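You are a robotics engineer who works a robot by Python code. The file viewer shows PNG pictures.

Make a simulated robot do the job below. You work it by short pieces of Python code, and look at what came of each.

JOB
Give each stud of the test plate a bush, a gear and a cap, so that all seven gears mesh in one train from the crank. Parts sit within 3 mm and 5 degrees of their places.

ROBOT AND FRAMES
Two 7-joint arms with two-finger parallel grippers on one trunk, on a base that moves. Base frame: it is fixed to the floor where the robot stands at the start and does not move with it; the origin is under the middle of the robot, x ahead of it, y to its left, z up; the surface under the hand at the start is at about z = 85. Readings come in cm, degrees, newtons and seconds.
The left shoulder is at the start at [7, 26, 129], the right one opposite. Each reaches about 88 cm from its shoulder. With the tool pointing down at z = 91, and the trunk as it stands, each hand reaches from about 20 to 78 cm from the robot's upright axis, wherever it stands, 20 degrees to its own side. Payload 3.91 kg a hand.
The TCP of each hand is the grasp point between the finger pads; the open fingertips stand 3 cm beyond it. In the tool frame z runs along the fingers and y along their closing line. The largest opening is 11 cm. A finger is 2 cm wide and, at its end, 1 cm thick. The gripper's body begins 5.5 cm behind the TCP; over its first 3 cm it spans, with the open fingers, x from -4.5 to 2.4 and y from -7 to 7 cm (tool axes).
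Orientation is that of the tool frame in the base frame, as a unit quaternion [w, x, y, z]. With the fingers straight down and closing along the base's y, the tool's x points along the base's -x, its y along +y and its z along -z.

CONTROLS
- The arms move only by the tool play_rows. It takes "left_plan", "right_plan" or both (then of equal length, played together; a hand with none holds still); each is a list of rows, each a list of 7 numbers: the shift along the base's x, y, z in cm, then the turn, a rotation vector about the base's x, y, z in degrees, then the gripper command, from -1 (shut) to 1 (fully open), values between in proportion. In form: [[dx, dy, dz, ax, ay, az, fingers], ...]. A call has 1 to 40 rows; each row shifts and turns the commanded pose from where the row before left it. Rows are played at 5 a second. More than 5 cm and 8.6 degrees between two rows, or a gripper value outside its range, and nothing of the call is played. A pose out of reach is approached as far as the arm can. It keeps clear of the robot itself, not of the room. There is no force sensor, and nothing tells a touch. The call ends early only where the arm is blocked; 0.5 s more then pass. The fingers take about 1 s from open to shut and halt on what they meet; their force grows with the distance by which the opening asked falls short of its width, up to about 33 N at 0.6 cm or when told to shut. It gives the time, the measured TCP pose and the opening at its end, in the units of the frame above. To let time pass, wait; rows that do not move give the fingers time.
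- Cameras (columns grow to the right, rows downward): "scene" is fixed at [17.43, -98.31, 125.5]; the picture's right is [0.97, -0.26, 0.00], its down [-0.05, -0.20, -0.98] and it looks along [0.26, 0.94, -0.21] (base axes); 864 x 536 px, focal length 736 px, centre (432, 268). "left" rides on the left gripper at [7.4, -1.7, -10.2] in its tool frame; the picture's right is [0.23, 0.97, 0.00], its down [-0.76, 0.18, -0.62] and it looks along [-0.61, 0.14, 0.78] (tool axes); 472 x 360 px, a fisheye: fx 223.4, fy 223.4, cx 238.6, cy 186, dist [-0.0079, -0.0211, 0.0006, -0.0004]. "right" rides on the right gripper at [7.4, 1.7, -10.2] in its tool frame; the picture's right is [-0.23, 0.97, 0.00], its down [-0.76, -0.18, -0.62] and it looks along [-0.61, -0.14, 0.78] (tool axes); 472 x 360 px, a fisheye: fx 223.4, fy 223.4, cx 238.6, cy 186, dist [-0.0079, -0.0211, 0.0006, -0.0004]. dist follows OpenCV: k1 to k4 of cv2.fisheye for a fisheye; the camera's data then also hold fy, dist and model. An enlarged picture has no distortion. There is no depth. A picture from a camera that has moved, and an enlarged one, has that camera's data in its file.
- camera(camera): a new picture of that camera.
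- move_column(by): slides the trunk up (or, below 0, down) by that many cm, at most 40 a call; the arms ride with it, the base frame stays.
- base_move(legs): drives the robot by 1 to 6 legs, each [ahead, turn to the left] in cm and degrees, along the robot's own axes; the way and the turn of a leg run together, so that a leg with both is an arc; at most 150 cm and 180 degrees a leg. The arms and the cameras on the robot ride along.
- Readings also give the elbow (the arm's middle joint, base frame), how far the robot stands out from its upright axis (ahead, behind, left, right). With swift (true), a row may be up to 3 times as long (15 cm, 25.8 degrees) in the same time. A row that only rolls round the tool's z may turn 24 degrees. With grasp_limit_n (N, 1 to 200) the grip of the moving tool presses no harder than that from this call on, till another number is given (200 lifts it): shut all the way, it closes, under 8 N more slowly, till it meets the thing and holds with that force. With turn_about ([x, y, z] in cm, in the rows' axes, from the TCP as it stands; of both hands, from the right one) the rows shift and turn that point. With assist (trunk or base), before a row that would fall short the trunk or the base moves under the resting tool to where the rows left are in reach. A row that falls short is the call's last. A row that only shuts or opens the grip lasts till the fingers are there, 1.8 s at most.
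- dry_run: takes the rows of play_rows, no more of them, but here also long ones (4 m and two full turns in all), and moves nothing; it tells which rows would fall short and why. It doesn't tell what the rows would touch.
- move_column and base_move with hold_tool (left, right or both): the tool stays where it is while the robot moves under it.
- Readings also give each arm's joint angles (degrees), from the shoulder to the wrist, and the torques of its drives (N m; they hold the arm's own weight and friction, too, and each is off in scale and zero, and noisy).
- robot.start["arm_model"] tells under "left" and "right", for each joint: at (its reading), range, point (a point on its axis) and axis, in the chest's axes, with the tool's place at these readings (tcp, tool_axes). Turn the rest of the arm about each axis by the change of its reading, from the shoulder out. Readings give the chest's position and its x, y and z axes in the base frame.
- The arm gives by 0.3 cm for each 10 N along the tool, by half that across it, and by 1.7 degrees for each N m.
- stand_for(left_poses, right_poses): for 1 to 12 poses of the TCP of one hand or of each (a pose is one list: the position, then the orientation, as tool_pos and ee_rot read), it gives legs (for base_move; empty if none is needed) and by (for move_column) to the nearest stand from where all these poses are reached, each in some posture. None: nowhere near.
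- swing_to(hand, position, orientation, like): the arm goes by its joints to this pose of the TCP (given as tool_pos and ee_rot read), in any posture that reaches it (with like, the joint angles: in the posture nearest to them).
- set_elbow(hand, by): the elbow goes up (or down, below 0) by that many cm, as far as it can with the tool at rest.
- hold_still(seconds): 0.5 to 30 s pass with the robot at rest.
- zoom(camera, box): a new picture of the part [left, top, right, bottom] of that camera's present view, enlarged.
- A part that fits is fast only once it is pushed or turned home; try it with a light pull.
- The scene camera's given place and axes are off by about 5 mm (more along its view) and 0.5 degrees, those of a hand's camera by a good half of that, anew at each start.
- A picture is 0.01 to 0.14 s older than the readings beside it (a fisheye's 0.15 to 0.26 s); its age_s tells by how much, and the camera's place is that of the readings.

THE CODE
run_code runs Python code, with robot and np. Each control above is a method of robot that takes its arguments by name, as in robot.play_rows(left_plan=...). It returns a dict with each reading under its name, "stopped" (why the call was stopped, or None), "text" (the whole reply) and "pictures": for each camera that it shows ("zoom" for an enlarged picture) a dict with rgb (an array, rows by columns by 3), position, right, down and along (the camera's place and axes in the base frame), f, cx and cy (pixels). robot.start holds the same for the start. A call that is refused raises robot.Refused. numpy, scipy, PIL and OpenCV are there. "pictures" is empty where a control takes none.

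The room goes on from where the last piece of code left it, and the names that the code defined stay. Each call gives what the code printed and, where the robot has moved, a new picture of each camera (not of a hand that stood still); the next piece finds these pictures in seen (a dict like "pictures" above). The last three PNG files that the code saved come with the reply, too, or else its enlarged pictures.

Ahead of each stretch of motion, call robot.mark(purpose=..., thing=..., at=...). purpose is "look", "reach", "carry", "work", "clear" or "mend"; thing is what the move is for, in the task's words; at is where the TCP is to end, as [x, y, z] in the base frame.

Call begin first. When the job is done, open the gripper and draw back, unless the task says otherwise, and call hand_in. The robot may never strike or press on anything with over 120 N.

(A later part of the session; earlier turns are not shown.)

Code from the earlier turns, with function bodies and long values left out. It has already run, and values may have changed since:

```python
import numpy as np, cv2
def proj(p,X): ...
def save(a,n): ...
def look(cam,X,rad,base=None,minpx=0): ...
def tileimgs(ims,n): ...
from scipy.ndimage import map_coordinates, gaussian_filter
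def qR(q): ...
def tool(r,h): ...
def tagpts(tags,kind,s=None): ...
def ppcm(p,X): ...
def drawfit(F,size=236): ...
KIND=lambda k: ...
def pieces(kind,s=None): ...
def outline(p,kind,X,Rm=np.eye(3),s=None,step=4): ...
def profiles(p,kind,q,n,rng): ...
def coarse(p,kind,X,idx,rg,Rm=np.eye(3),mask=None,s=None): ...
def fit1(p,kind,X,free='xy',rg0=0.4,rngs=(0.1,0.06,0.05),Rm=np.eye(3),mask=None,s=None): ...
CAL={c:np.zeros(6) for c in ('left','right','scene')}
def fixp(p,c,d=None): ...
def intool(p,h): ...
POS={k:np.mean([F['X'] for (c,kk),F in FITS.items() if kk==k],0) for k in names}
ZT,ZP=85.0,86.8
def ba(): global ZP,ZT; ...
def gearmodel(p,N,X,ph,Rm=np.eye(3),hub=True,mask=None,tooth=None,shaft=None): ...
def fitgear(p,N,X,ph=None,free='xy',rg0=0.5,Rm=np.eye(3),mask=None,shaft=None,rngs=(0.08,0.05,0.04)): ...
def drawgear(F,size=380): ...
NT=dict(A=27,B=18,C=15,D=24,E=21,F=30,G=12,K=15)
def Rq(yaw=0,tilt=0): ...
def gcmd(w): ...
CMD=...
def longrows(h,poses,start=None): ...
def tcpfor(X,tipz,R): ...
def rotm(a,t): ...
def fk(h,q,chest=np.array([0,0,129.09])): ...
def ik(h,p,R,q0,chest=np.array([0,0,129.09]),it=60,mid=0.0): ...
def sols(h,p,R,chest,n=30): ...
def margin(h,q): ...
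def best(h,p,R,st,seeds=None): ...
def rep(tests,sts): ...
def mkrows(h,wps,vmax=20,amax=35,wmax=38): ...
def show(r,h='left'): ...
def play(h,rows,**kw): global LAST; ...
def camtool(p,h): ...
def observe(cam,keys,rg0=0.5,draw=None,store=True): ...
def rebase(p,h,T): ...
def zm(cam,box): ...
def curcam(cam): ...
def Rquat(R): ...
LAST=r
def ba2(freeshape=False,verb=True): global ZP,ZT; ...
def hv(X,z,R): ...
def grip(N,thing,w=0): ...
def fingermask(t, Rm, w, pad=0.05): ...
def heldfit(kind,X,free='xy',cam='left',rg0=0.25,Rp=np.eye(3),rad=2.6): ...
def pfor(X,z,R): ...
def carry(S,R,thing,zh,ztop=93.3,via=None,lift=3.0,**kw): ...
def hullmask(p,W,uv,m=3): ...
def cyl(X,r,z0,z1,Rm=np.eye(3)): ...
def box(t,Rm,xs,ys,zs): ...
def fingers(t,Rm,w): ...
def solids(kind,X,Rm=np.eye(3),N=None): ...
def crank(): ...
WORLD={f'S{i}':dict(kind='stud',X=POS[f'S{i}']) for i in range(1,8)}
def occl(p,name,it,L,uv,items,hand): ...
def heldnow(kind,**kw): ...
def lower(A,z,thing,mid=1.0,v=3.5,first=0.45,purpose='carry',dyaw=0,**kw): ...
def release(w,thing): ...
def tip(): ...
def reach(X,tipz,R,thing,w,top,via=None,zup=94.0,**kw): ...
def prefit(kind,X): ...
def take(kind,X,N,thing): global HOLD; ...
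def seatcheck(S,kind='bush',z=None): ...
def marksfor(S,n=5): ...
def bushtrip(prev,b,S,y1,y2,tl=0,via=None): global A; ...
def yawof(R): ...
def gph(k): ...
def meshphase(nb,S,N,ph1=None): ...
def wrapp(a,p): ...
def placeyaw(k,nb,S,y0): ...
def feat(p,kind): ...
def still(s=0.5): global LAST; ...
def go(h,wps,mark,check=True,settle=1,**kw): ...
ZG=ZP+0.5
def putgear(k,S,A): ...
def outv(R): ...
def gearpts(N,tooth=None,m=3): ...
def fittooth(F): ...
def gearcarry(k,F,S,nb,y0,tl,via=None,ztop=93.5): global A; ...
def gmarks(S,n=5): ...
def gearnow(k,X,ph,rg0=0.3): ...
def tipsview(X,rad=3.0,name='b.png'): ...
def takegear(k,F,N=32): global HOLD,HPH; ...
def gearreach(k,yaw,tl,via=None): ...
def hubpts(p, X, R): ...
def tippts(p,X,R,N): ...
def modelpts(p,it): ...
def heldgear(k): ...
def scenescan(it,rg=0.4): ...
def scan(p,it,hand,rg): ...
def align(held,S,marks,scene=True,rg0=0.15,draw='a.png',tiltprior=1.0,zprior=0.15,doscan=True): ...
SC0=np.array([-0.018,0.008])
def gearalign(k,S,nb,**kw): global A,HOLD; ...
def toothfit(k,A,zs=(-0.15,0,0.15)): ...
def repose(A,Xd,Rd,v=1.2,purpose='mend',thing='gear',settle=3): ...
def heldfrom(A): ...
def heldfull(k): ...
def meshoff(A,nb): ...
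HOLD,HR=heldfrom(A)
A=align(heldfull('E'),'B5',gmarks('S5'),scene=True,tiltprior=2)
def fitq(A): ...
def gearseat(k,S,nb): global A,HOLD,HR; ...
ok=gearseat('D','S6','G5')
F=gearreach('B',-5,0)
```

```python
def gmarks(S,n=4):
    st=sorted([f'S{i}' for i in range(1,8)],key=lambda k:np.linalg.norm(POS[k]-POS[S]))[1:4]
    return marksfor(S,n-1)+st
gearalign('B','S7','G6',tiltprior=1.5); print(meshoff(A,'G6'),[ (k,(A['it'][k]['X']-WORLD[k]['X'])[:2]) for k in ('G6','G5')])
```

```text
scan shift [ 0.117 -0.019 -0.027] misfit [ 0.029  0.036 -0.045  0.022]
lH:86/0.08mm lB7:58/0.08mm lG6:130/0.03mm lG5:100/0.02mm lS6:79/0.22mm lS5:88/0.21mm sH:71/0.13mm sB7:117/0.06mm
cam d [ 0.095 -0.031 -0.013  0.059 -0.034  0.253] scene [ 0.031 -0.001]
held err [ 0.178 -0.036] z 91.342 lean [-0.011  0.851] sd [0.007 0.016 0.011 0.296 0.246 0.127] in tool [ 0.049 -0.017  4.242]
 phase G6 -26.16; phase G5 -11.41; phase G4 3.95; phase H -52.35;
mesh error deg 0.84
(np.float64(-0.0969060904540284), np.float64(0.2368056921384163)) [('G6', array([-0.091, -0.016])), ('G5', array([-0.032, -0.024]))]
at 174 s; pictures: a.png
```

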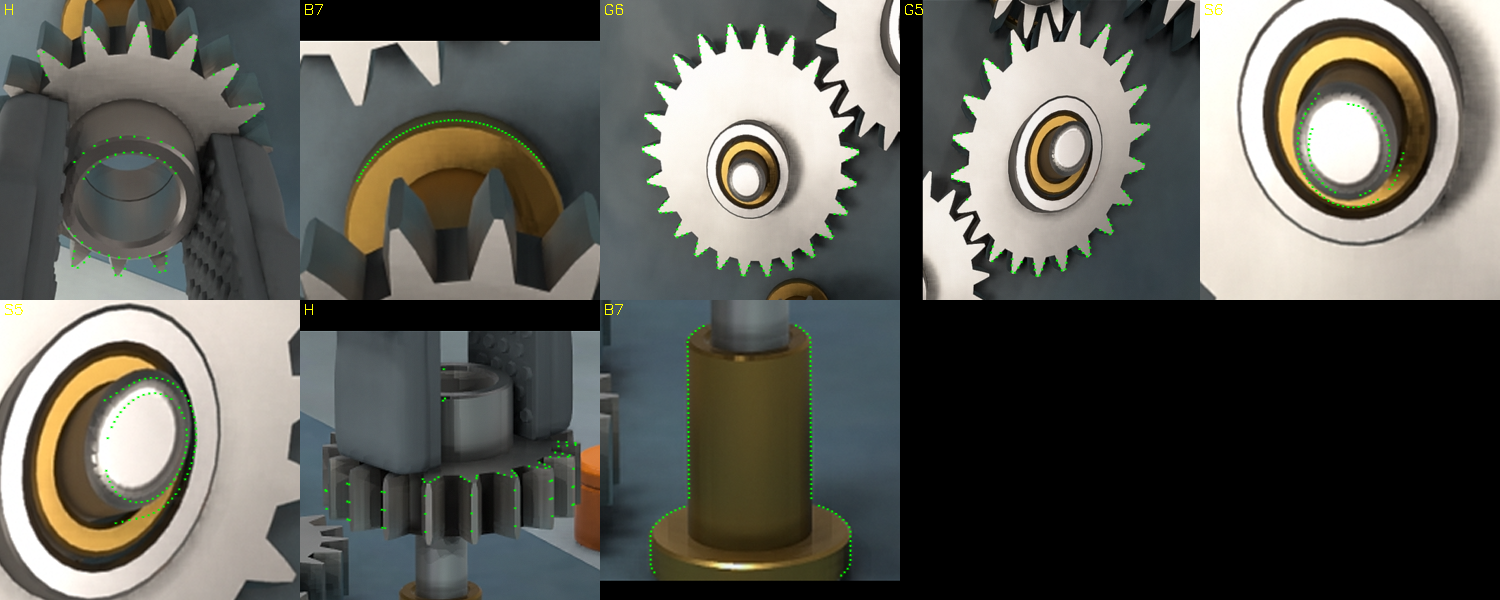

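```python
still()
gearalign('B','S7','G6',tiltprior=1.5); print(meshoff(A,'G6'),[ (k,(A['it'][k]['X']-WORLD[k]['X'])[:2]) for k in ('G6','G5')])
```

```text
t=174.0 stopped=None pos=[40.13  5.37 95.6 ] d=[ 0.009 -0.001 -0.163] drot=[-0.06 -0.1  -0.05] w=2.26 q=[84.9, 5.0, -113.2, 107.2, -68.8, -11.7, 129.9] chest=[-0.05, -0.01, 135.62]
scan shift [ 0.111 -0.009 -0.013] misfit [ 0.027  0.033 -0.043  0.021]
lH:84/0.07mm lB7:58/0.09mm lG6:130/0.02mm lG5:100/0.01mm lS6:80/0.21mm lS5:87/0.23mm sH:75/0.15mm sB7:116/0.07mm
cam d [ 0.113 -0.045 -0.059  0.019 -0.034  0.285] scene [ 0.031 -0.   ]
held err [ 0.183 -0.034] z 91.322 lean [-0.088  0.483] sd [0.007 0.016 0.011 0.293 0.242 0.117] in tool [ 0.076 -0.019  4.22 ]
 phase G6 -26.14; phase G5 -11.39; phase G4 3.95; phase H -52.36;
mesh error deg 0.85
(np.float64(-0.09735130763719911), np.float64(0.24407821547529895)) [('G6', array([-0.093, -0.014])), ('G5', array([-0.035, -0.017]))]
at 174 s; pictures: scene, a.png
```

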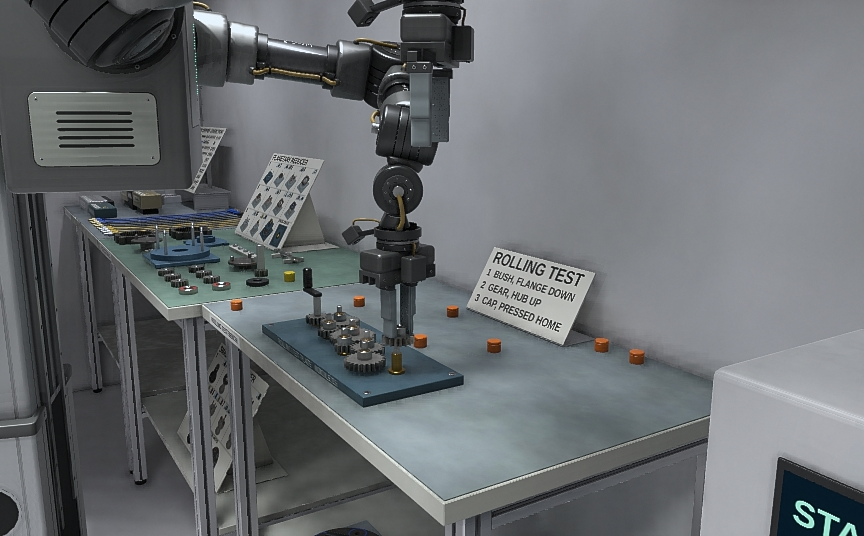

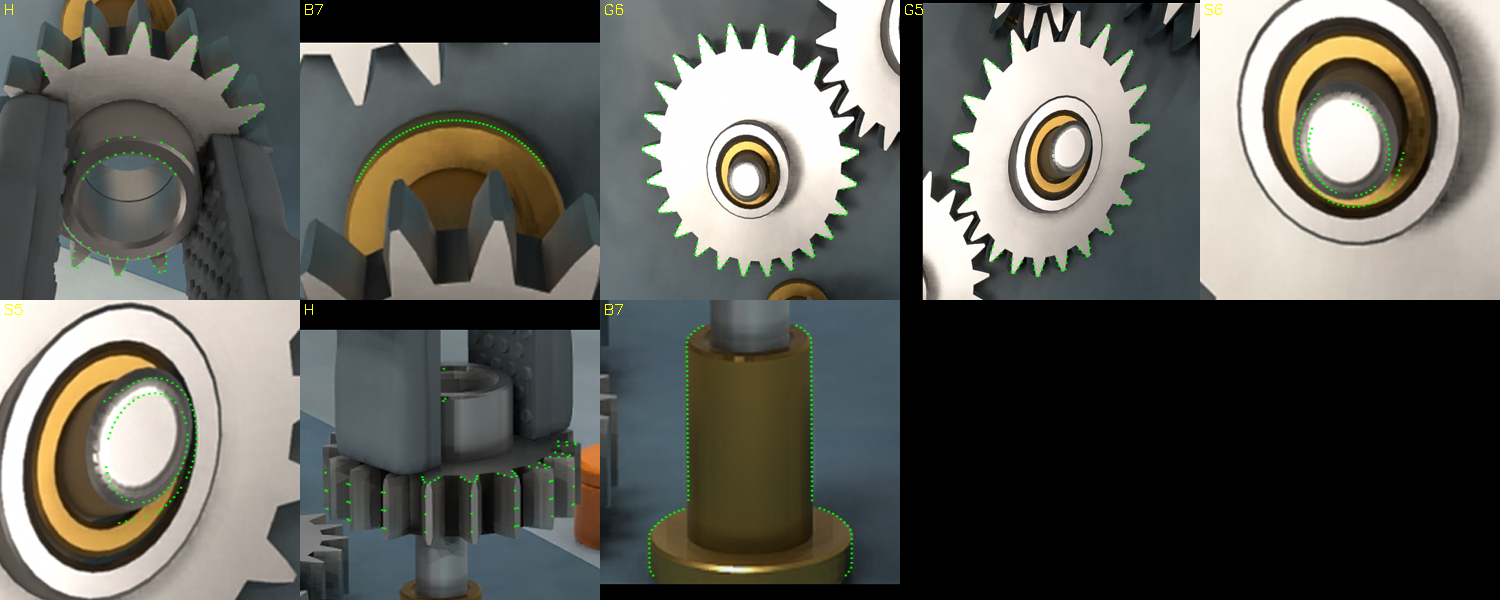

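```python
def landscan(marks,rg=0.35):
    t,Rm=tool(LAST,'left'); hand=fingers(t,Rm,LAST['left_gripper_width']); Pc=fixp(curcam('left'),CAL['left']); out={}
    for k in marks:
        it=WORLD[k]; c=it['X']+[0,0,{'stud':3.5,'bush':1.2,'gear':1.2,'cap':1}[it['kind']]]; uv=proj(Pc,c)
        if not(10<uv[0]<462 and 5<uv[1]<300): continue
        q=fixp(look('left',c,2.5 if it['kind']!='gear' else 0.125*it['N']+0.9,base=Pc),CAL['left'])
        items=dict(WORLD); 
        if HELD: items['H']=HELD
        L,uv,n=modelpts(q,it); ok=occl(q,k,it,L,uv,items,hand); uv,n=uv[ok],n[ok]
        if len(uv)<25: continue
        sc=ppcm(q,c); R_=rg*sc; ts,g=profiles(q,it['kind'],uv,n,R_*1.45); g=np.sqrt(np.clip(g,0,40))
        a=np.arange(-R_,R_+.1,0.7); D=np.stack(np.meshgrid(a,a),-1).reshape(-1,2)
        I=np.clip(np.round((D@n.T-ts[0])/0.5).astype(int),0,len(ts)-1); sco=g[np.arange(len(uv))[None,:],I].mean(1); d=D[np.argmax(sco)]
        c=it['X']+L[ok].mean(0)*[0,0,1]; u0=proj(q,c); J=np.stack([(proj(q,c+0.01*np.eye(3)[i])-u0)/0.01 for i in (0,1)],1)
        out[k]=-np.linalg.solve(J,d); print(k,'camera shift',out[k],len(uv))
    return out
HELD=A['it']['H']
o=landscan(['B7','G6','G5','S6','S5'])
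q=look('left',POS['S7']+[0,0,1],2.2,base=fixp(curcam('left'),CAL['left'])); save(q['rgb'],'b.png')
qs=fixp(look('scene',POS['S7']+[0,0,4.5],2.6),CAL['scene']); save(qs['rgb'],'c.png'); print(ppcm(qs,POS['S7']+[0,0,5]),proj(qs,POS['S7']+[[0,0,4],[0,0,4.8],[0,0,5.9],[0,0,7]]))
```

```text
B7 camera shift [ 0.225 -0.079] 61
G6 camera shift [ 0.233 -0.011] 130
G5 camera shift [ 0.135 -0.025] 101
S6 camera shift [ 0.193 -0.039] 97
S5 camera shift [ 0.194 -0.062] 94
102.57048757145687 [[424.935 273.673]
 [424.345 195.364]
 [423.53   87.305]
 [422.712 -21.201]]
at 174 s; pictures: b.png, c.png
```

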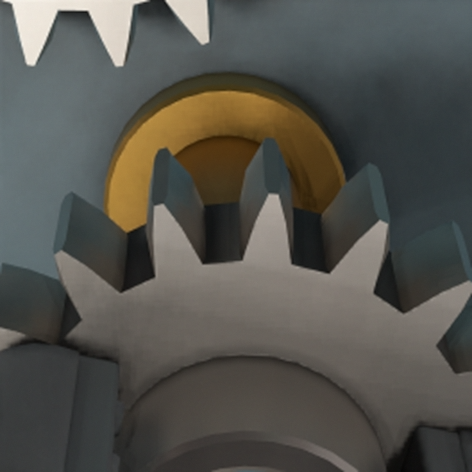

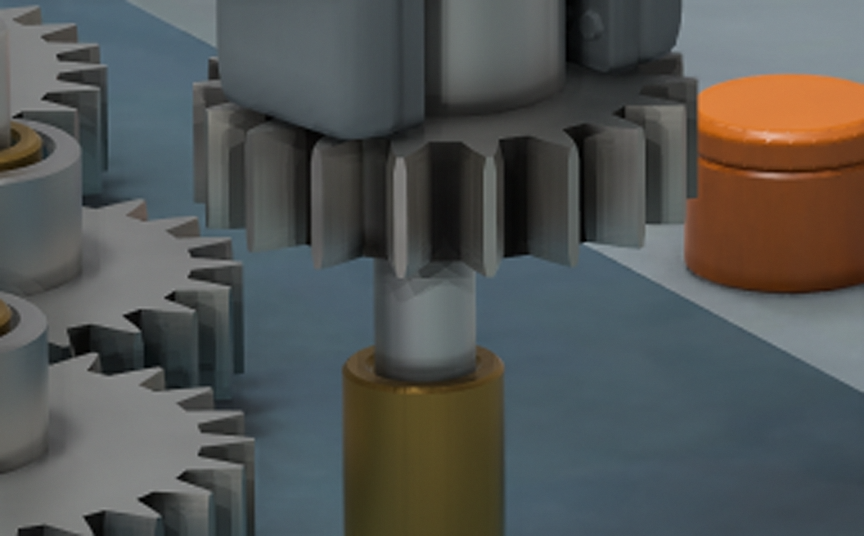

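```python
def recenter(marks,held=None):
    global HELD
    HELD=held; o=landscan(marks)
    if len(o)>=2:
        s=np.median(list(o.values()),0); p=np.array(LAST['left_tool_pos'],float); p[:2]+=s; LAST['left_tool_pos']=p; print('recentred by',s)
s=np.median(list(o.values()),0); p=np.array(LAST['left_tool_pos'],float); p[:2]+=s; LAST['left_tool_pos']=p
gearalign('B','S7','G6',tiltprior=1.5); print(meshoff(A,'G6'),[ (k,(A['it'][k]['X']-WORLD[k]['X'])[:2]) for k in ('G6','G5')])
```

```text
scan shift [ 0.052 -0.035 -0.049] misfit [-0.004 -0.005  0.006 -0.003]
lH:83/0.04mm lB7:60/0.18mm lG6:130/0.02mm lG5:104/0.02mm lS6:84/0.11mm lS5:81/0.11mm sH:86/0.11mm sB7:116/0.05mm
cam d [-0.028  0.017 -0.027 -0.096 -0.128  0.05 ] scene [ 0.035 -0.005]
held err [ 0.231 -0.046] z 91.344 lean [-0.178 -0.202] sd [0.006 0.014 0.01  0.265 0.2   0.105] in tool [ 0.092 -0.017  4.249]
 phase G6 -26.38; phase G5 -11.62; phase G4 3.95; phase H -52.7;
mesh error deg 0.2
(np.float64(-0.11140063610766499), np.float64(0.22129195319959383)) [('G6', array([-0.02 , -0.031])), ('G5', array([ 0.06, -0.03]))]
at 174 s; pictures: a.png
```

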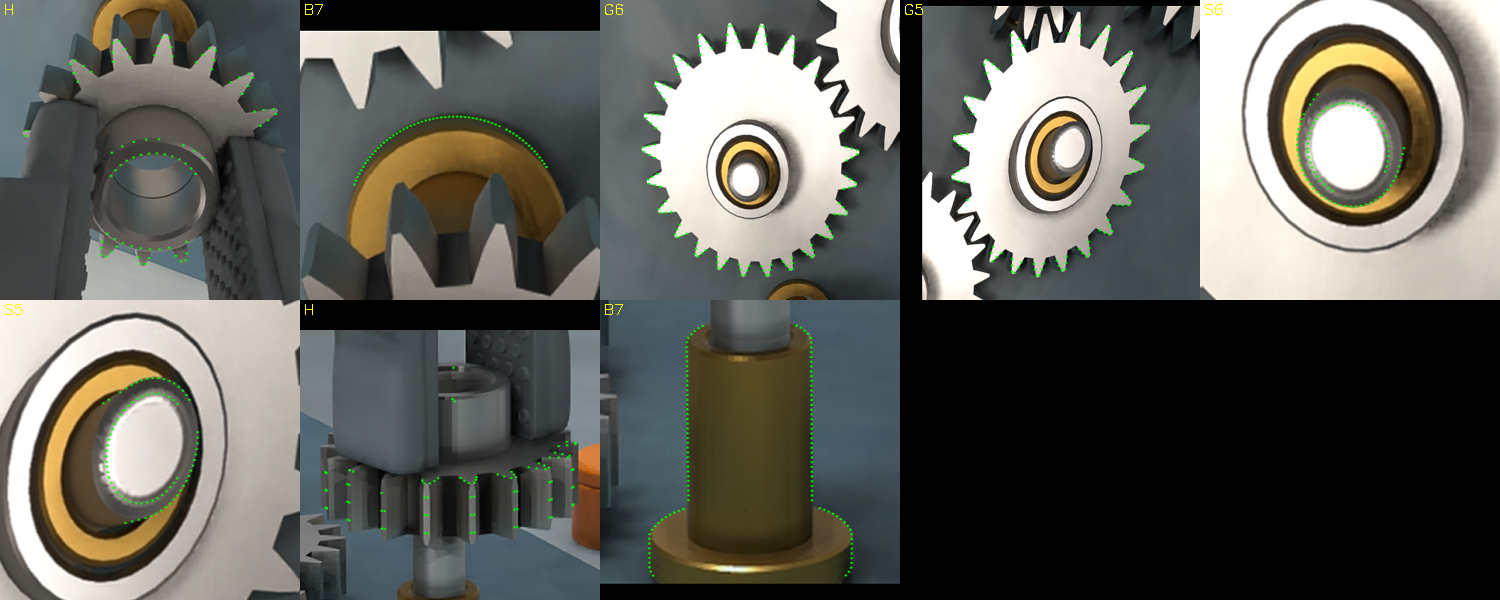

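```python
_align=align
def align(held,S,marks,**kw):
    p0=np.array(LAST['left_tool_pos'],float); recenter(marks,held)
    if held: held=dict(held); held['X']=held['X']+np.array(LAST['left_tool_pos'],float)-p0
    return _align(held,S,marks,**kw)
ok=gearseat('B','S7','G6'); print(ok)
```

```text
t=175.7 stopped=None pos=[40.12  5.36 93.12] d=[ 0.229 -0.06  -0.199] drot=[-0.06 -0.1   0.15] w=2.26 q=[82.0, 4.8, -114.6, 104.8, -67.4, -14.0, 127.8] chest=[-0.04, -0.02, 135.62]
G6 camera shift [0.013 0.07 ] 123
G5 camera shift [-0.087  0.077] 101
S6 camera shift [-0.028  0.048] 97
S5 camera shift [-0.019  0.057] 103
recentred by [-0.023  0.063]
scan shift [ 0.012 -0.006  0.015] misfit [ 0.001  0.002 -0.002  0.001]
lH:86/0.13mm lG6:122/0.01mm lG5:102/0.02mm lS6:94/0.17mm lS5:95/0.17mm sH:82/0.11mm sB7:97/0.07mm
cam d [-0.007  0.011  0.017 -0.023 -0.005  0.084] scene [0.032 0.004]
held err [-0.004  0.073] z 88.924 lean [ 0.483 -0.777] sd [0.008 0.016 0.009 0.281 0.231 0.134] in tool [ 0.103 -0.014  4.215]
 phase G6 -26.33; phase G5 -11.58; phase G4 3.95; phase H -52.53;
(np.float64(-0.05600341690478594), np.float64(-0.014597852417952417)) 0.012698118419480374
CHECK
False
at 176 s; pictures: scene, left, a.png
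```

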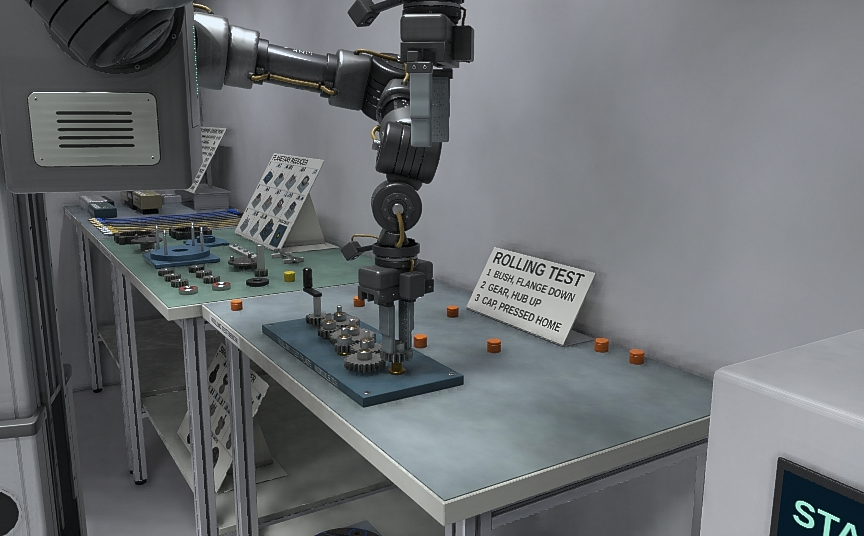

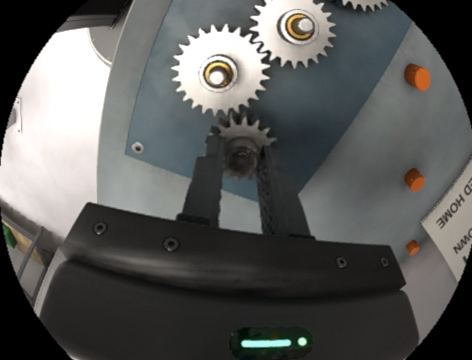

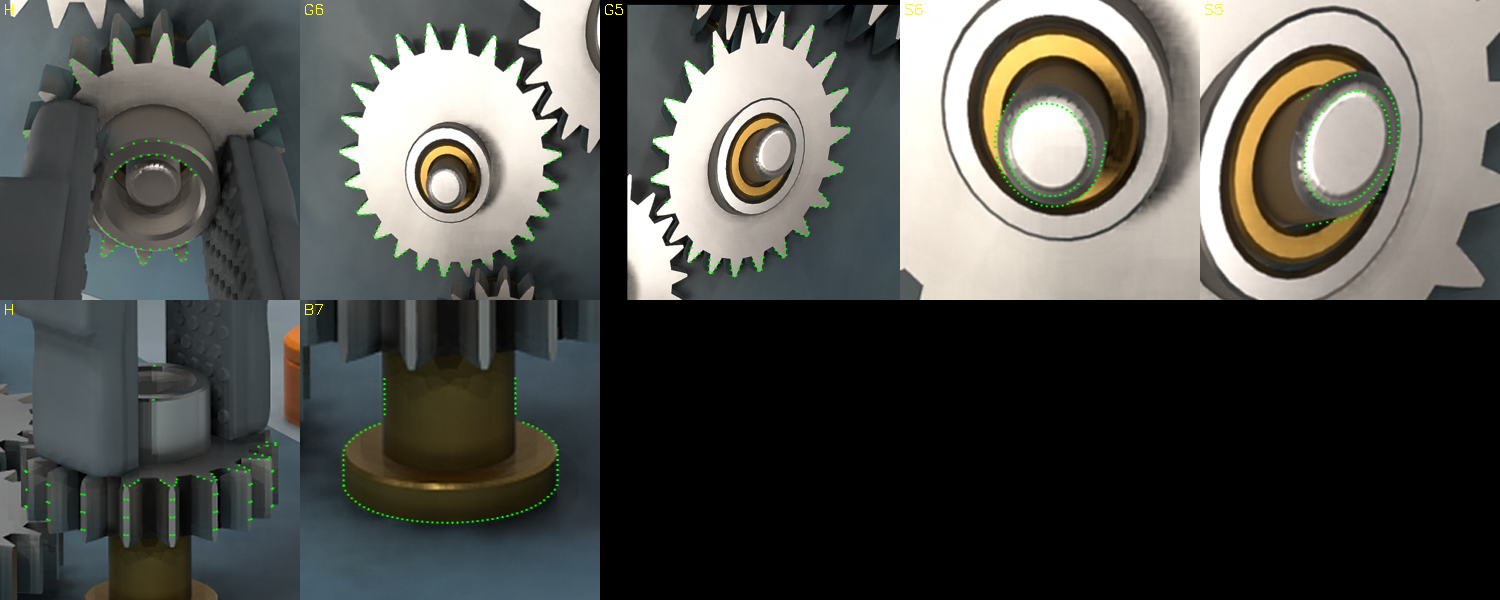

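```python
c=CMD['left']
r=go('left',[dict(p=c['p']+[-0.01,-0.06,-0.3],v=2),dict(p=c['p']+[-0.01,-0.06,ZG-0.06-A['z']],v=2.2)],('carry','gear'),settle=2)
A=align(heldfull('B'),'B7',gmarks('S7'),scene=True,tiltprior=2); print(meshoff(A,'G6'),'above seat',A['z']-ZG)
X=(POS['S7']*24+POS['S6']*18)/42; X[2]=88.3
q=look('left',X,2.8,base=fixp(curcam('left'),CAL['left'])); qs=look('scene',POS['S7']+[-1,0,2],4)
save(np.hstack([cv2.resize(q['rgb'],(536,536)),qs['rgb']]),'b.png')
CPLAN=[('c3','S7',-45,-55,0),('c7','S1',0,-35,0),('c1','S2',-10,-45,0),('c2','S3',-10,-48,0),('c4','S4',-35,-52,0),('c5','S5',0,-60,35),('c6','S6',0,-60,42)]
for b,S,y1,y2,tl in CPLAN:
    Ra,Rb=Rq(y1,tl),Rq(y2,tl)
    d=robot.dry_run(left_plan=longrows('left',[(CMD['left']['p']+[0,0,5],CMD['left']['R']),hv(POS[b],91,Ra),hv(POS[b],85.7,Ra),hv(POS[b],91,Ra),hv(POS[S],94,Rb),hv(POS[S],89.5,Rb)])); print(b,d['text'])
```

```text
t=177.2 stopped=None pos=[40.13  5.38 91.29] d=[ 0.249  0.02  -0.131] drot=[-0.    0.    0.15] w=2.26 q=[79.9, 4.6, -115.6, 102.3, -66.2, -15.3, 125.7] chest=[-0.07, -0.02, 135.62]
B7 camera shift [-0.088  0.033] 25
G6 camera shift [-0.039  0.011] 118
G5 camera shift [-0.131  0.013] 101
S6 camera shift [-0.085  0.028] 98
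S5 camera shift [-0.071 -0.004] 109
recentred by [-0.085  0.013]
scan shift [-0.001  0.024  0.031] misfit [-0.002 -0.003  0.004 -0.002]
lH:52/0.04mm lB7:16/0.08mm lG6:117/0.01mm lG5:102/0.02mm lS6:94/0.16mm lS5:102/0.18mm sH:84/0.10mm
cam d [ 0.019 -0.001 -0.022  0.063  0.067  0.05 ] scene [ 0.008 -0.007]
held err [-0.058  0.052] z 87.047 lean [ 0.024 -0.194] sd [0.01  0.015 0.015 0.303 0.182 0.13 ] in tool [ 0.102 -0.015  4.209]
 phase G6 -26.31; phase G5 -11.6; phase G4 3.95; phase H -52.68;
(np.float64(-0.005991360636708159), np.float64(-0.03766985966304848)) above seat -0.03917120245806416
c3 every row is in reach
c7 every row is in reach
c1 every row is in reach
c2 every row is in reach
c4 every row is in reach
c5 every row is in reach
c6 left hand would fall short: row 2, 3, 4 (row 2: the arm is stretched; short by 0.8 cm and 2.0 degrees; another posture of the arm reaches the last pose; with assist the robot looks for a place from which the rows are in reach)
at 177 s; pictures: scene, left, a.png, b.png
```

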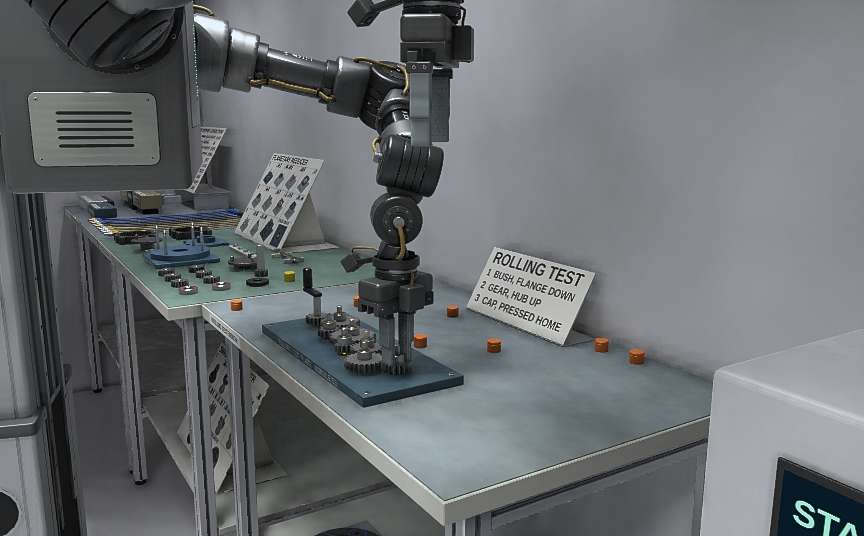

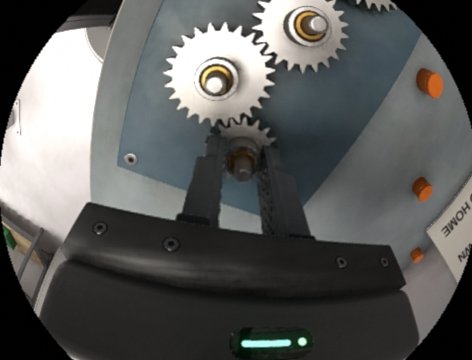

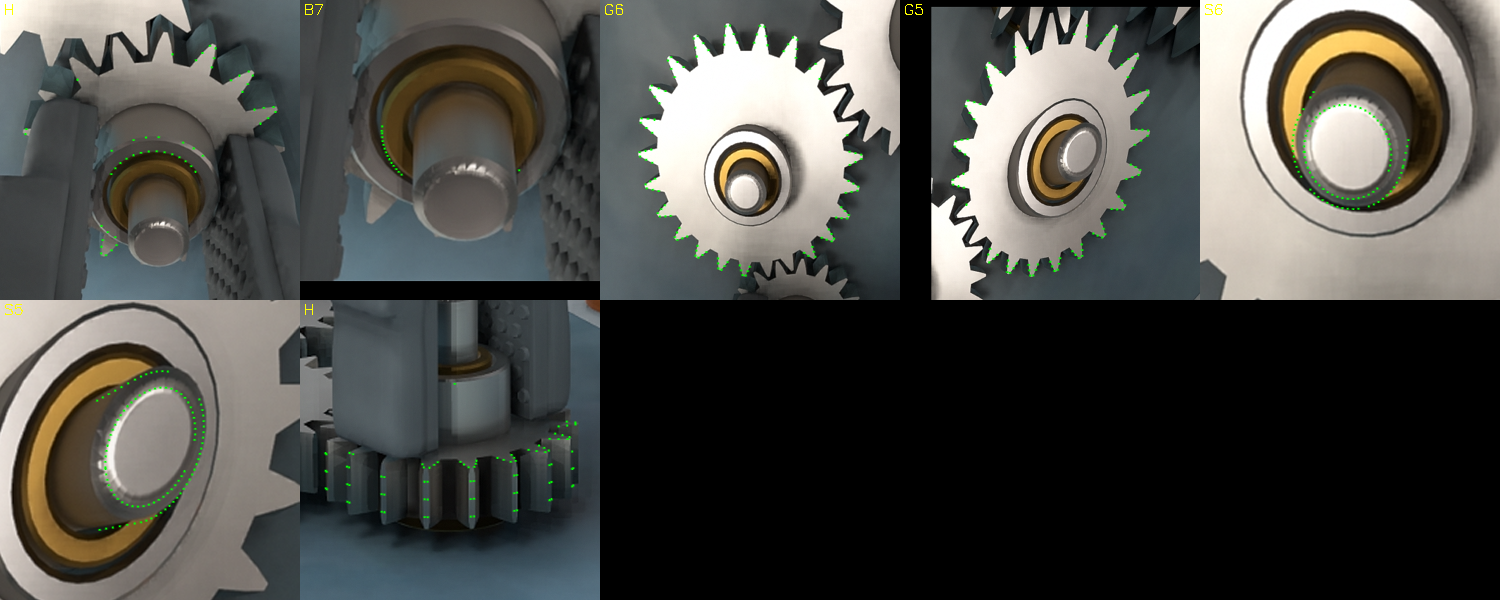

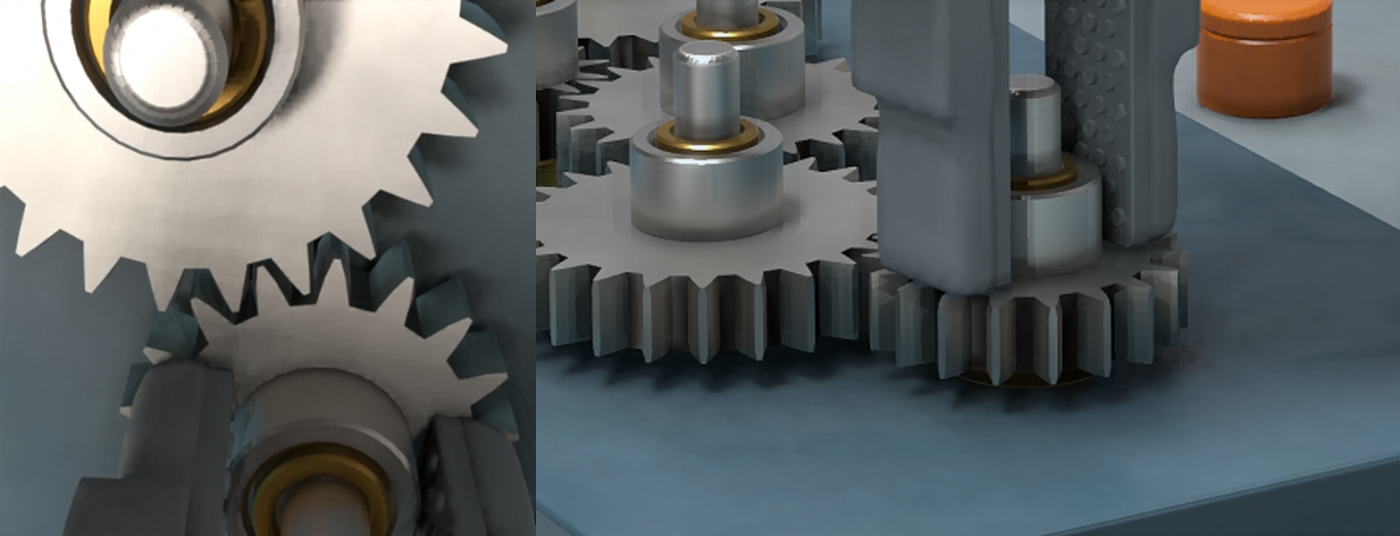

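```python
release(3.8,'gear'); putgear('B','S7',A)
CMD['left']['p']=CMD['left']['p']+[0.12,0.03,-0.15]
def capreach(c,yaw,tl,via=None,zup=94.2,**kw):
    R=Rq(yaw,tl); s=np.sin(np.radians(tl))
    r=reach(POS[c]+0.65*np.tan(np.radians(tl))*outv(R),ZT+max(0.55,0.25+s),R,'cap',3.9,ZT+1.9,via=via,zup=zup,settle=2,**kw)
    if r is None or r['stopped']: return None
    F=prefit('cap',POS[c]); save(tileimgs([F['p']['rgb'],drawfit(F,472)],2),'c.png')
    return F if np.linalg.norm((F['X']-POS[c])[:2])<0.4 else None
F=capreach('c3',-42,0)
```

```text
t=177.8 stopped=None pos=[39.95  5.38 91.38] d=[ 0.069  0.02  -0.041] drot=[-0.    0.    0.15] w=3.76 q=[79.8, 4.6, -115.6, 102.4, -66.2, -15.4, 125.9] chest=[-0.07, -0.02, 135.62]
t=181.0 stopped=None pos=[47.81 21.49 88.54] d=[-0.023 -0.058 -0.016] drot=[-0.21  0.08 -0.35] w=3.85 q=[78.3, 26.1, -116.9, 93.6, -58.4, -12.3, 114.2] chest=[-0.05, -0.09, 136.29]
before grip: in tool [ 0.189 -0.009  3.534] moved [-0.174  0.049] res 1.0
at 181 s; pictures: scene, left, c.png
```

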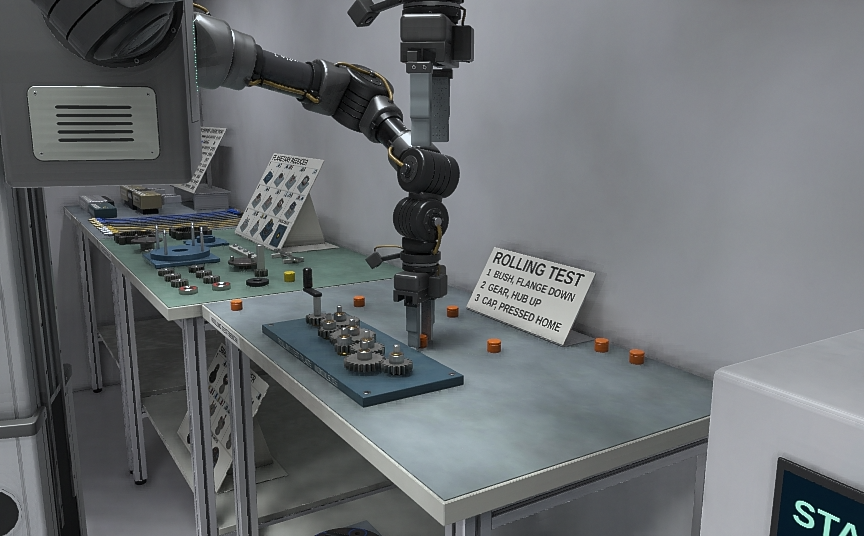

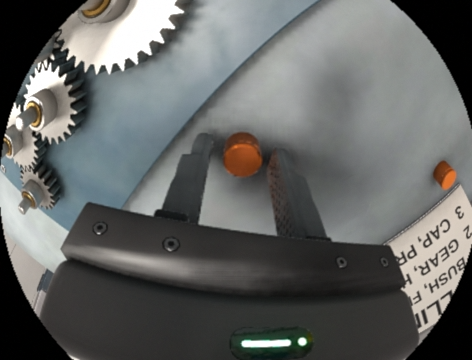

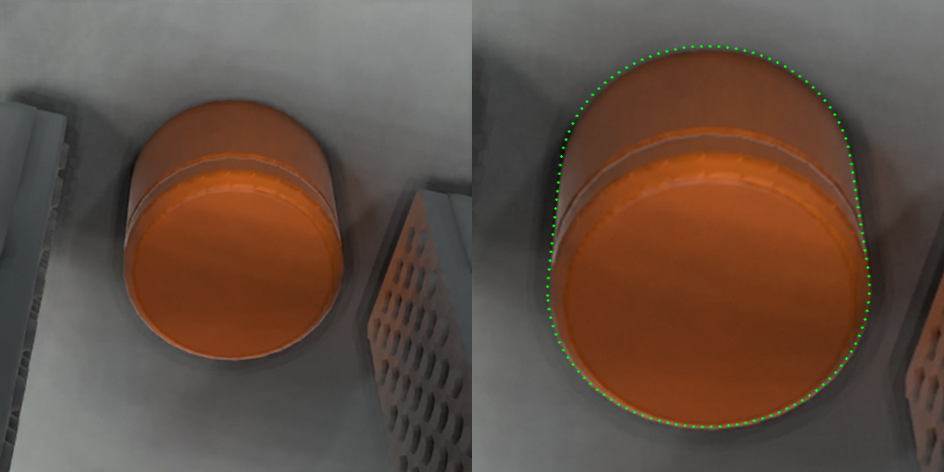

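```python
def cmarks(S):
    idx=sorted(range(1,8),key=lambda i:np.linalg.norm(POS[f'S{i}']-POS[S]))
    m=[f'G{i}' for i in idx[:4]]+[f'C{i}' if f'C{i}' in WORLD else f'S{i}' for i in idx[1:4]]
    return m+(['K'] if S in('S1','S2') else [])
def capcarry(F,S,yaw,tl,via=None,ztop=93.3):
    global A,HOLD,HR
    F=take('cap',F['X'],33,'cap')
    if not 2.1<LAST['left_gripper_width']<2.5: print('width'); return
    r=carry(S,Rq(yaw,tl),'cap',91.55,ztop=ztop,via=via,settle=2)
    if r is None or r['stopped']: return
    A=align(heldnow('cap'),S,cmarks(S),tiltprior=1.0); HOLD,HR=heldfrom(A)
capcarry(F,'S3',-48,0)
```

```text
t=181.7 stopped=None pos=[47.76 21.49 88.5 ] d=[-0.073 -0.058 -0.056] drot=[-0.21  0.08 -0.35] w=2.26 q=[78.2, 26.1, -116.9, 93.7, -58.4, -12.3, 114.2] chest=[-0.04, -0.1, 136.29]
HOLD [ 0.099 -0.023  3.494] res 0.49
t=184.0 stopped=None pos=[35.87 21.14 95.02] d=[-0.041  0.004 -0.024] drot=[-0.05 -0.1   0.1 ] w=2.26 q=[83.4, 29.5, -117.6, 126.7, -67.6, -22.8, 136.0] chest=[0.01, 0.07, 136.03]
G3 camera shift [ 0.02 -0.04] 92
G4 camera shift [ 0.021 -0.03 ] 27
G2 camera shift [ 0.033 -0.045] 62
G5 camera shift [-0.016 -0.092] 28
S4 camera shift [-0.002 -0.026] 110
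S2 camera shift [ 0.054 -0.042] 94
recentred by [ 0.021 -0.041]
scan shift [ 0.012 -0.048 -0.062] misfit [ 0.009  0.015 -0.016  0.009]
lH:116/0.04mm lG3:95/0.02mm lG4:28/0.03mm lG2:63/0.03mm lG5:28/0.02mm lS4:91/0.06mm lS2:81/0.08mm sH:50/0.02mm sS3:62/0.11mm
cam d [ 0.033  0.     0.038 -0.012  0.073 -0.081] scene [ 0.012 -0.005]
held err [ 0.02  -0.072] z 91.467 lean [-0.07  -0.755] sd [0.007 0.008 0.009 0.431 0.335 0.01 ] in tool [ 0.068 -0.02   3.584]
 phase G3 -22.6; phase G4 4.55; phase G2 -79.27; phase G5 -11.59;
at 184 s; pictures: scene, left, a.png
```

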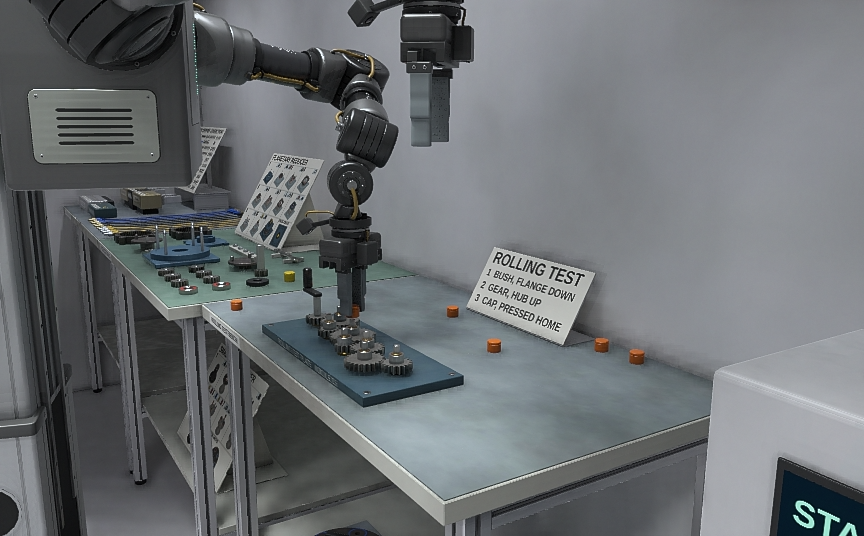

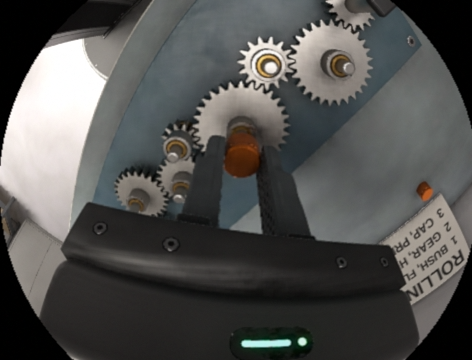

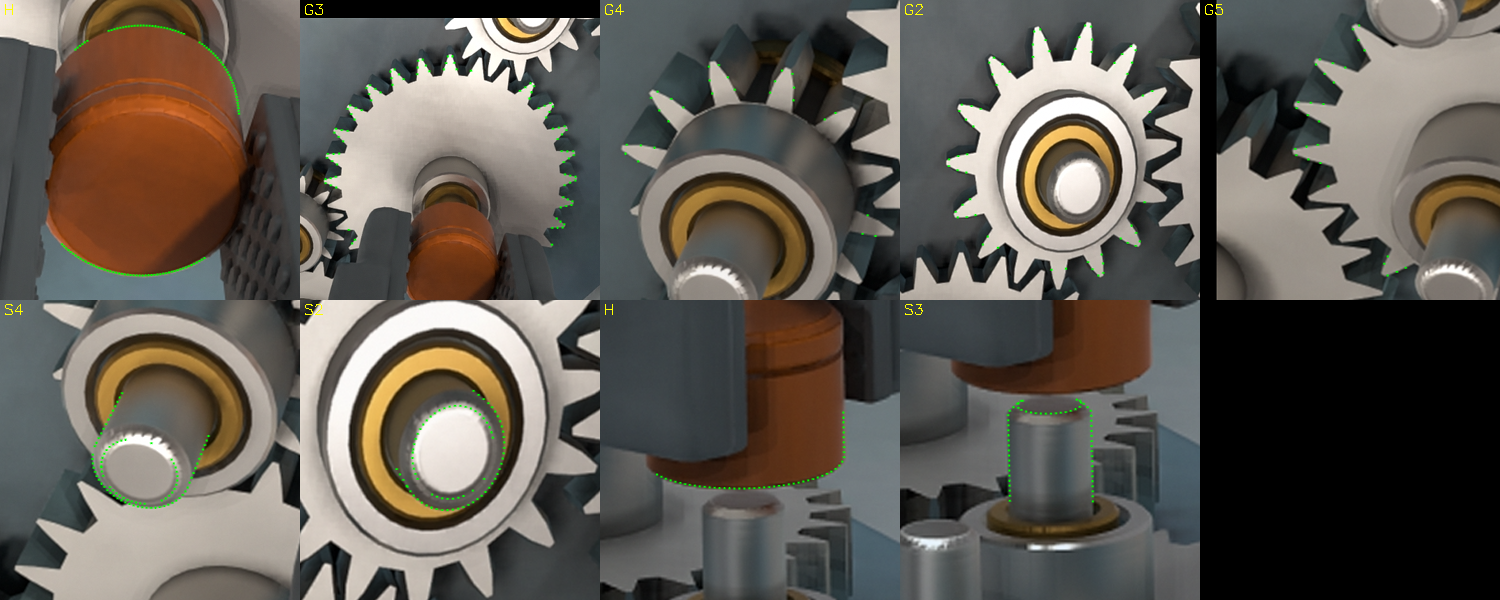

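```python
def capheld():
    t,Rm=tool(LAST,'left'); return dict(kind='cap',X=t+Rm@HOLD,R=np.eye(3))
def capz(S,z0=None,name='b.png',rg=0.5):
    t,Rm=tool(LAST,'left'); hand=fingers(t,Rm,LAST['left_gripper_width'])
    X=POS[S].copy(); X[2]=(t+Rm@HOLD)[2] if z0 is None else z0
    qs=fixp(look('scene',POS[S]+[0,0,3.8],2.6),CAL['scene']+np.r_[SC0,0,0,0,0]); it=dict(kind='cap',X=X)
    own={k:v for k,v in WORLD.items() if k[1:]!=S[1:]}
    F=fit1(qs,'cap',X,free='xz',rg0=rg,mask=lambda L,o:occl(qs,'H',it,L,o[:,6:8],own,hand),rngs=(0.06,0.04,0.03))
    im=qs['rgb'].copy()
    for u in proj(qs,F['X']+tagpts(F['tags'],'cap')): cv2.circle(im,(int(round(u[0]*8)),int(round(u[1]*8))),5,(0,255,0),-1,cv2.LINE_AA,3)
    if name: save(im,name)
    zc=(CMD['left']['p']+CMD['left']['R']@HOLD)[2]
    print('cap base z %.3f x off %.3f n %d | asked %.3f | torques'%(F['X'][2],F['X'][0]-X[0],len(F['res']),zc),LAST['left_joint torques']); return F['X'][2]
print(LAST['left_joint torques'], 'asked',(CMD['left']['p']+CMD['left']['R']@HOLD)[2])
r=lower(A,90.1,'cap',mid=0.3,v=2,first=0.3,settle=2); z=capz('S3')
```

```text
[17.71, 0.71, 3.31, 0.74, 0.06, 0.19, 0.06] asked 91.4598819546692
t=185.3 stopped=None pos=[35.86 21.16 93.67] d=[-0.031 -0.052 -0.008] drot=[-0.05 -0.1   0.1 ] w=2.26 q=[81.4, 29.7, -117.9, 124.7, -66.7, -24.1, 133.9] chest=[-0.01, 0.06, 136.03]
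cap base z 90.065 x off 0.010 n 73 | asked 90.093 | torques [16.7, 1.49, 3.48, 1.19, 0.1, -0.04, -0.11]
at 185 s; pictures: scene, left, b.png
```

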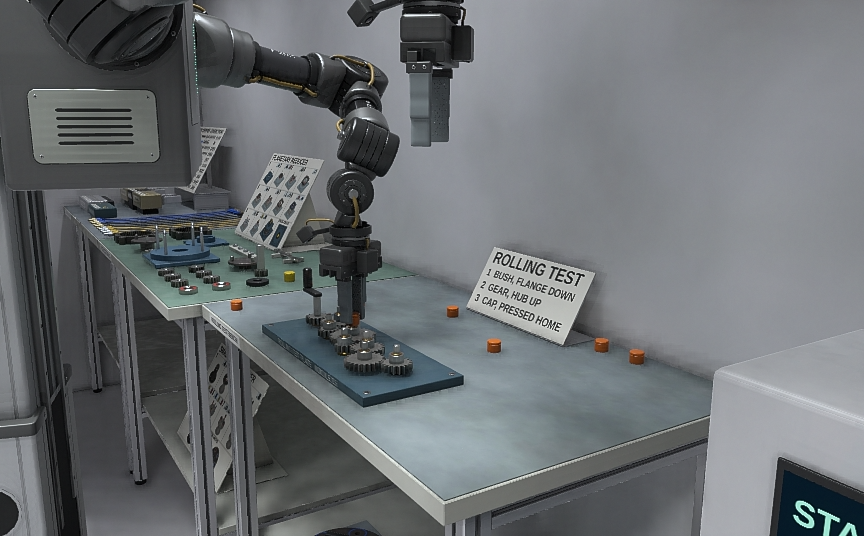

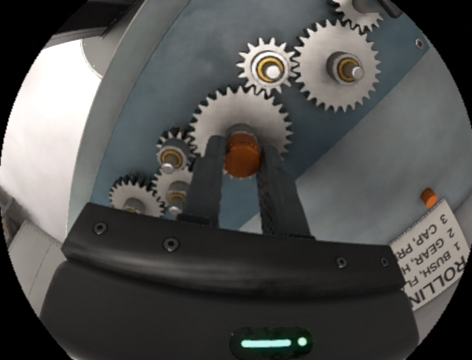

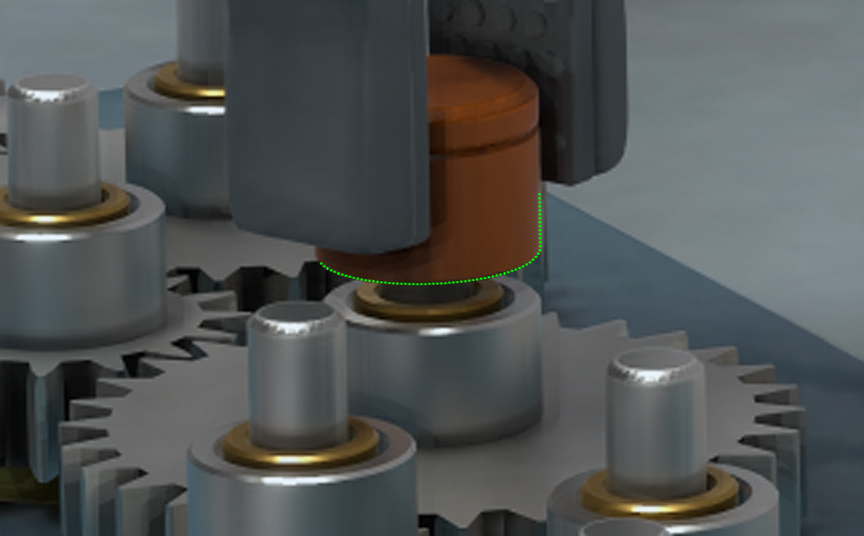

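```python
def zmove(zask,v,purpose,settle=2,**kw):
    c=CMD['left']; dz=zask-(c['p']+c['R']@HOLD)[2]
    return go('left',[dict(p=c['p']+[0,0,dz],v=v)],(purpose,'cap'),settle=settle,**kw)
r=zmove(89.0,1.5,'work'); z=capz('S3')
```

```text
t=186.6 stopped=None pos=[35.84 21.14 93.37] d=[-0.051 -0.072  0.786] drot=[-0.09 -0.21 -0.01] w=2.26 q=[80.8, 29.6, -117.9, 124.1, -66.5, -24.5, 133.3] chest=[-0.03, -0.0, 136.03]
cap base z 89.655 x off -0.011 n 58 | asked 89.000 | torques [11.86, 0.02, 1.02, -0.01, 0.67, -0.03, 0.1]
at 187 s; pictures: scene, left, b.png
```

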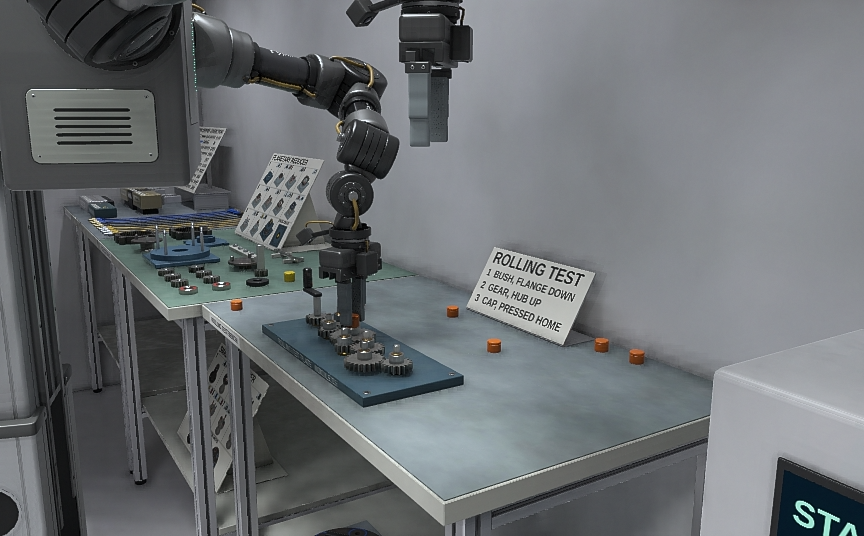

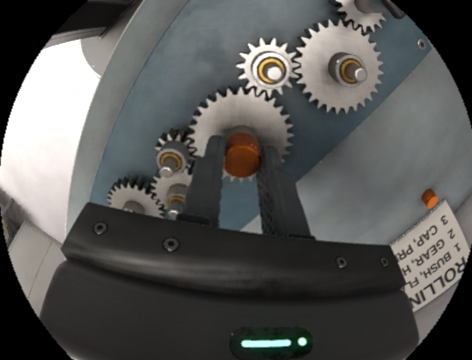

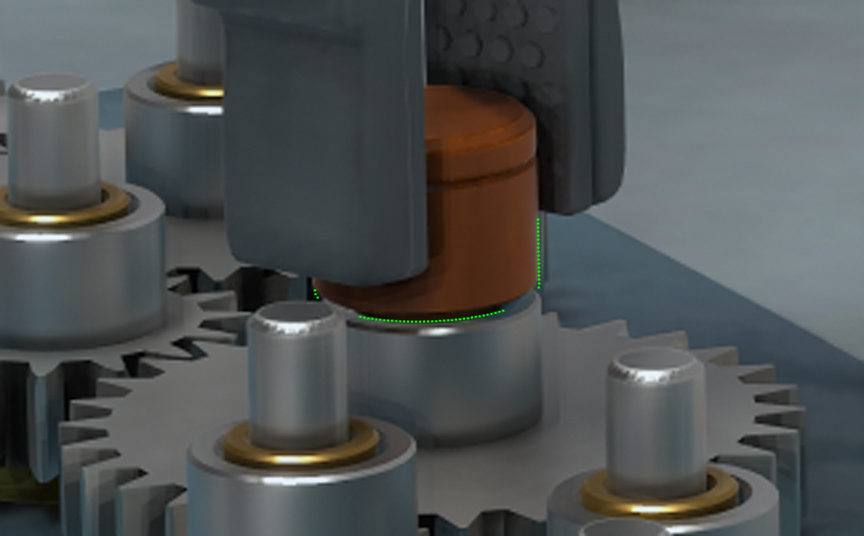

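```python
def feat(p,kind):
    key='_f'+('n' if kind=='bush' else 'c' if kind=='cap' else 'g')
    if key not in p:
        im=p['rgb'].astype(float)
        if kind=='bush':
            im=np.stack([gaussian_filter(im[...,i],0.7) for i in range(3)],-1)
            p[key]=gaussian_filter(np.minimum(100*(im[...,0]-im[...,2])/(im[...,0]+im[...,2]+12),32),0.6)[...,None]
        elif kind=='cap': p[key]=gaussian_filter(np.minimum(im[...,0]-im[...,1],60)*1.5,0.9)[...,None]
        else: p[key]=np.stack([gaussian_filter(im[...,i],0.9) for i in range(3)],-1)
    return p[key]
z1=capz('S3',name=None)
r=zmove(z1+0.24,1.5,'work'); z2=capz('S3'); print('rose by',z2-z1)
```

```text
cap base z 89.746 x off -0.015 n 66 | asked 89.000 | torques [11.86, 0.02, 1.02, -0.01, 0.67, -0.03, 0.1]
t=188.0 stopped=None pos=[35.89 21.16 93.64] d=[-0.001 -0.052  0.069] drot=[-0.    0.   -0.01] w=2.26 q=[82.0, 29.4, -118.9, 124.8, -65.8, -24.1, 134.0] chest=[-0.01, -0.05, 135.89]
cap base z 90.071 x off -0.026 n 69 | asked 89.986 | torques [16.55, 0.99, 3.46, 0.9, 0.14, -0.02, -0.03]
rose by 0.3245342895236689
at 188 s; pictures: scene, left, b.png
```

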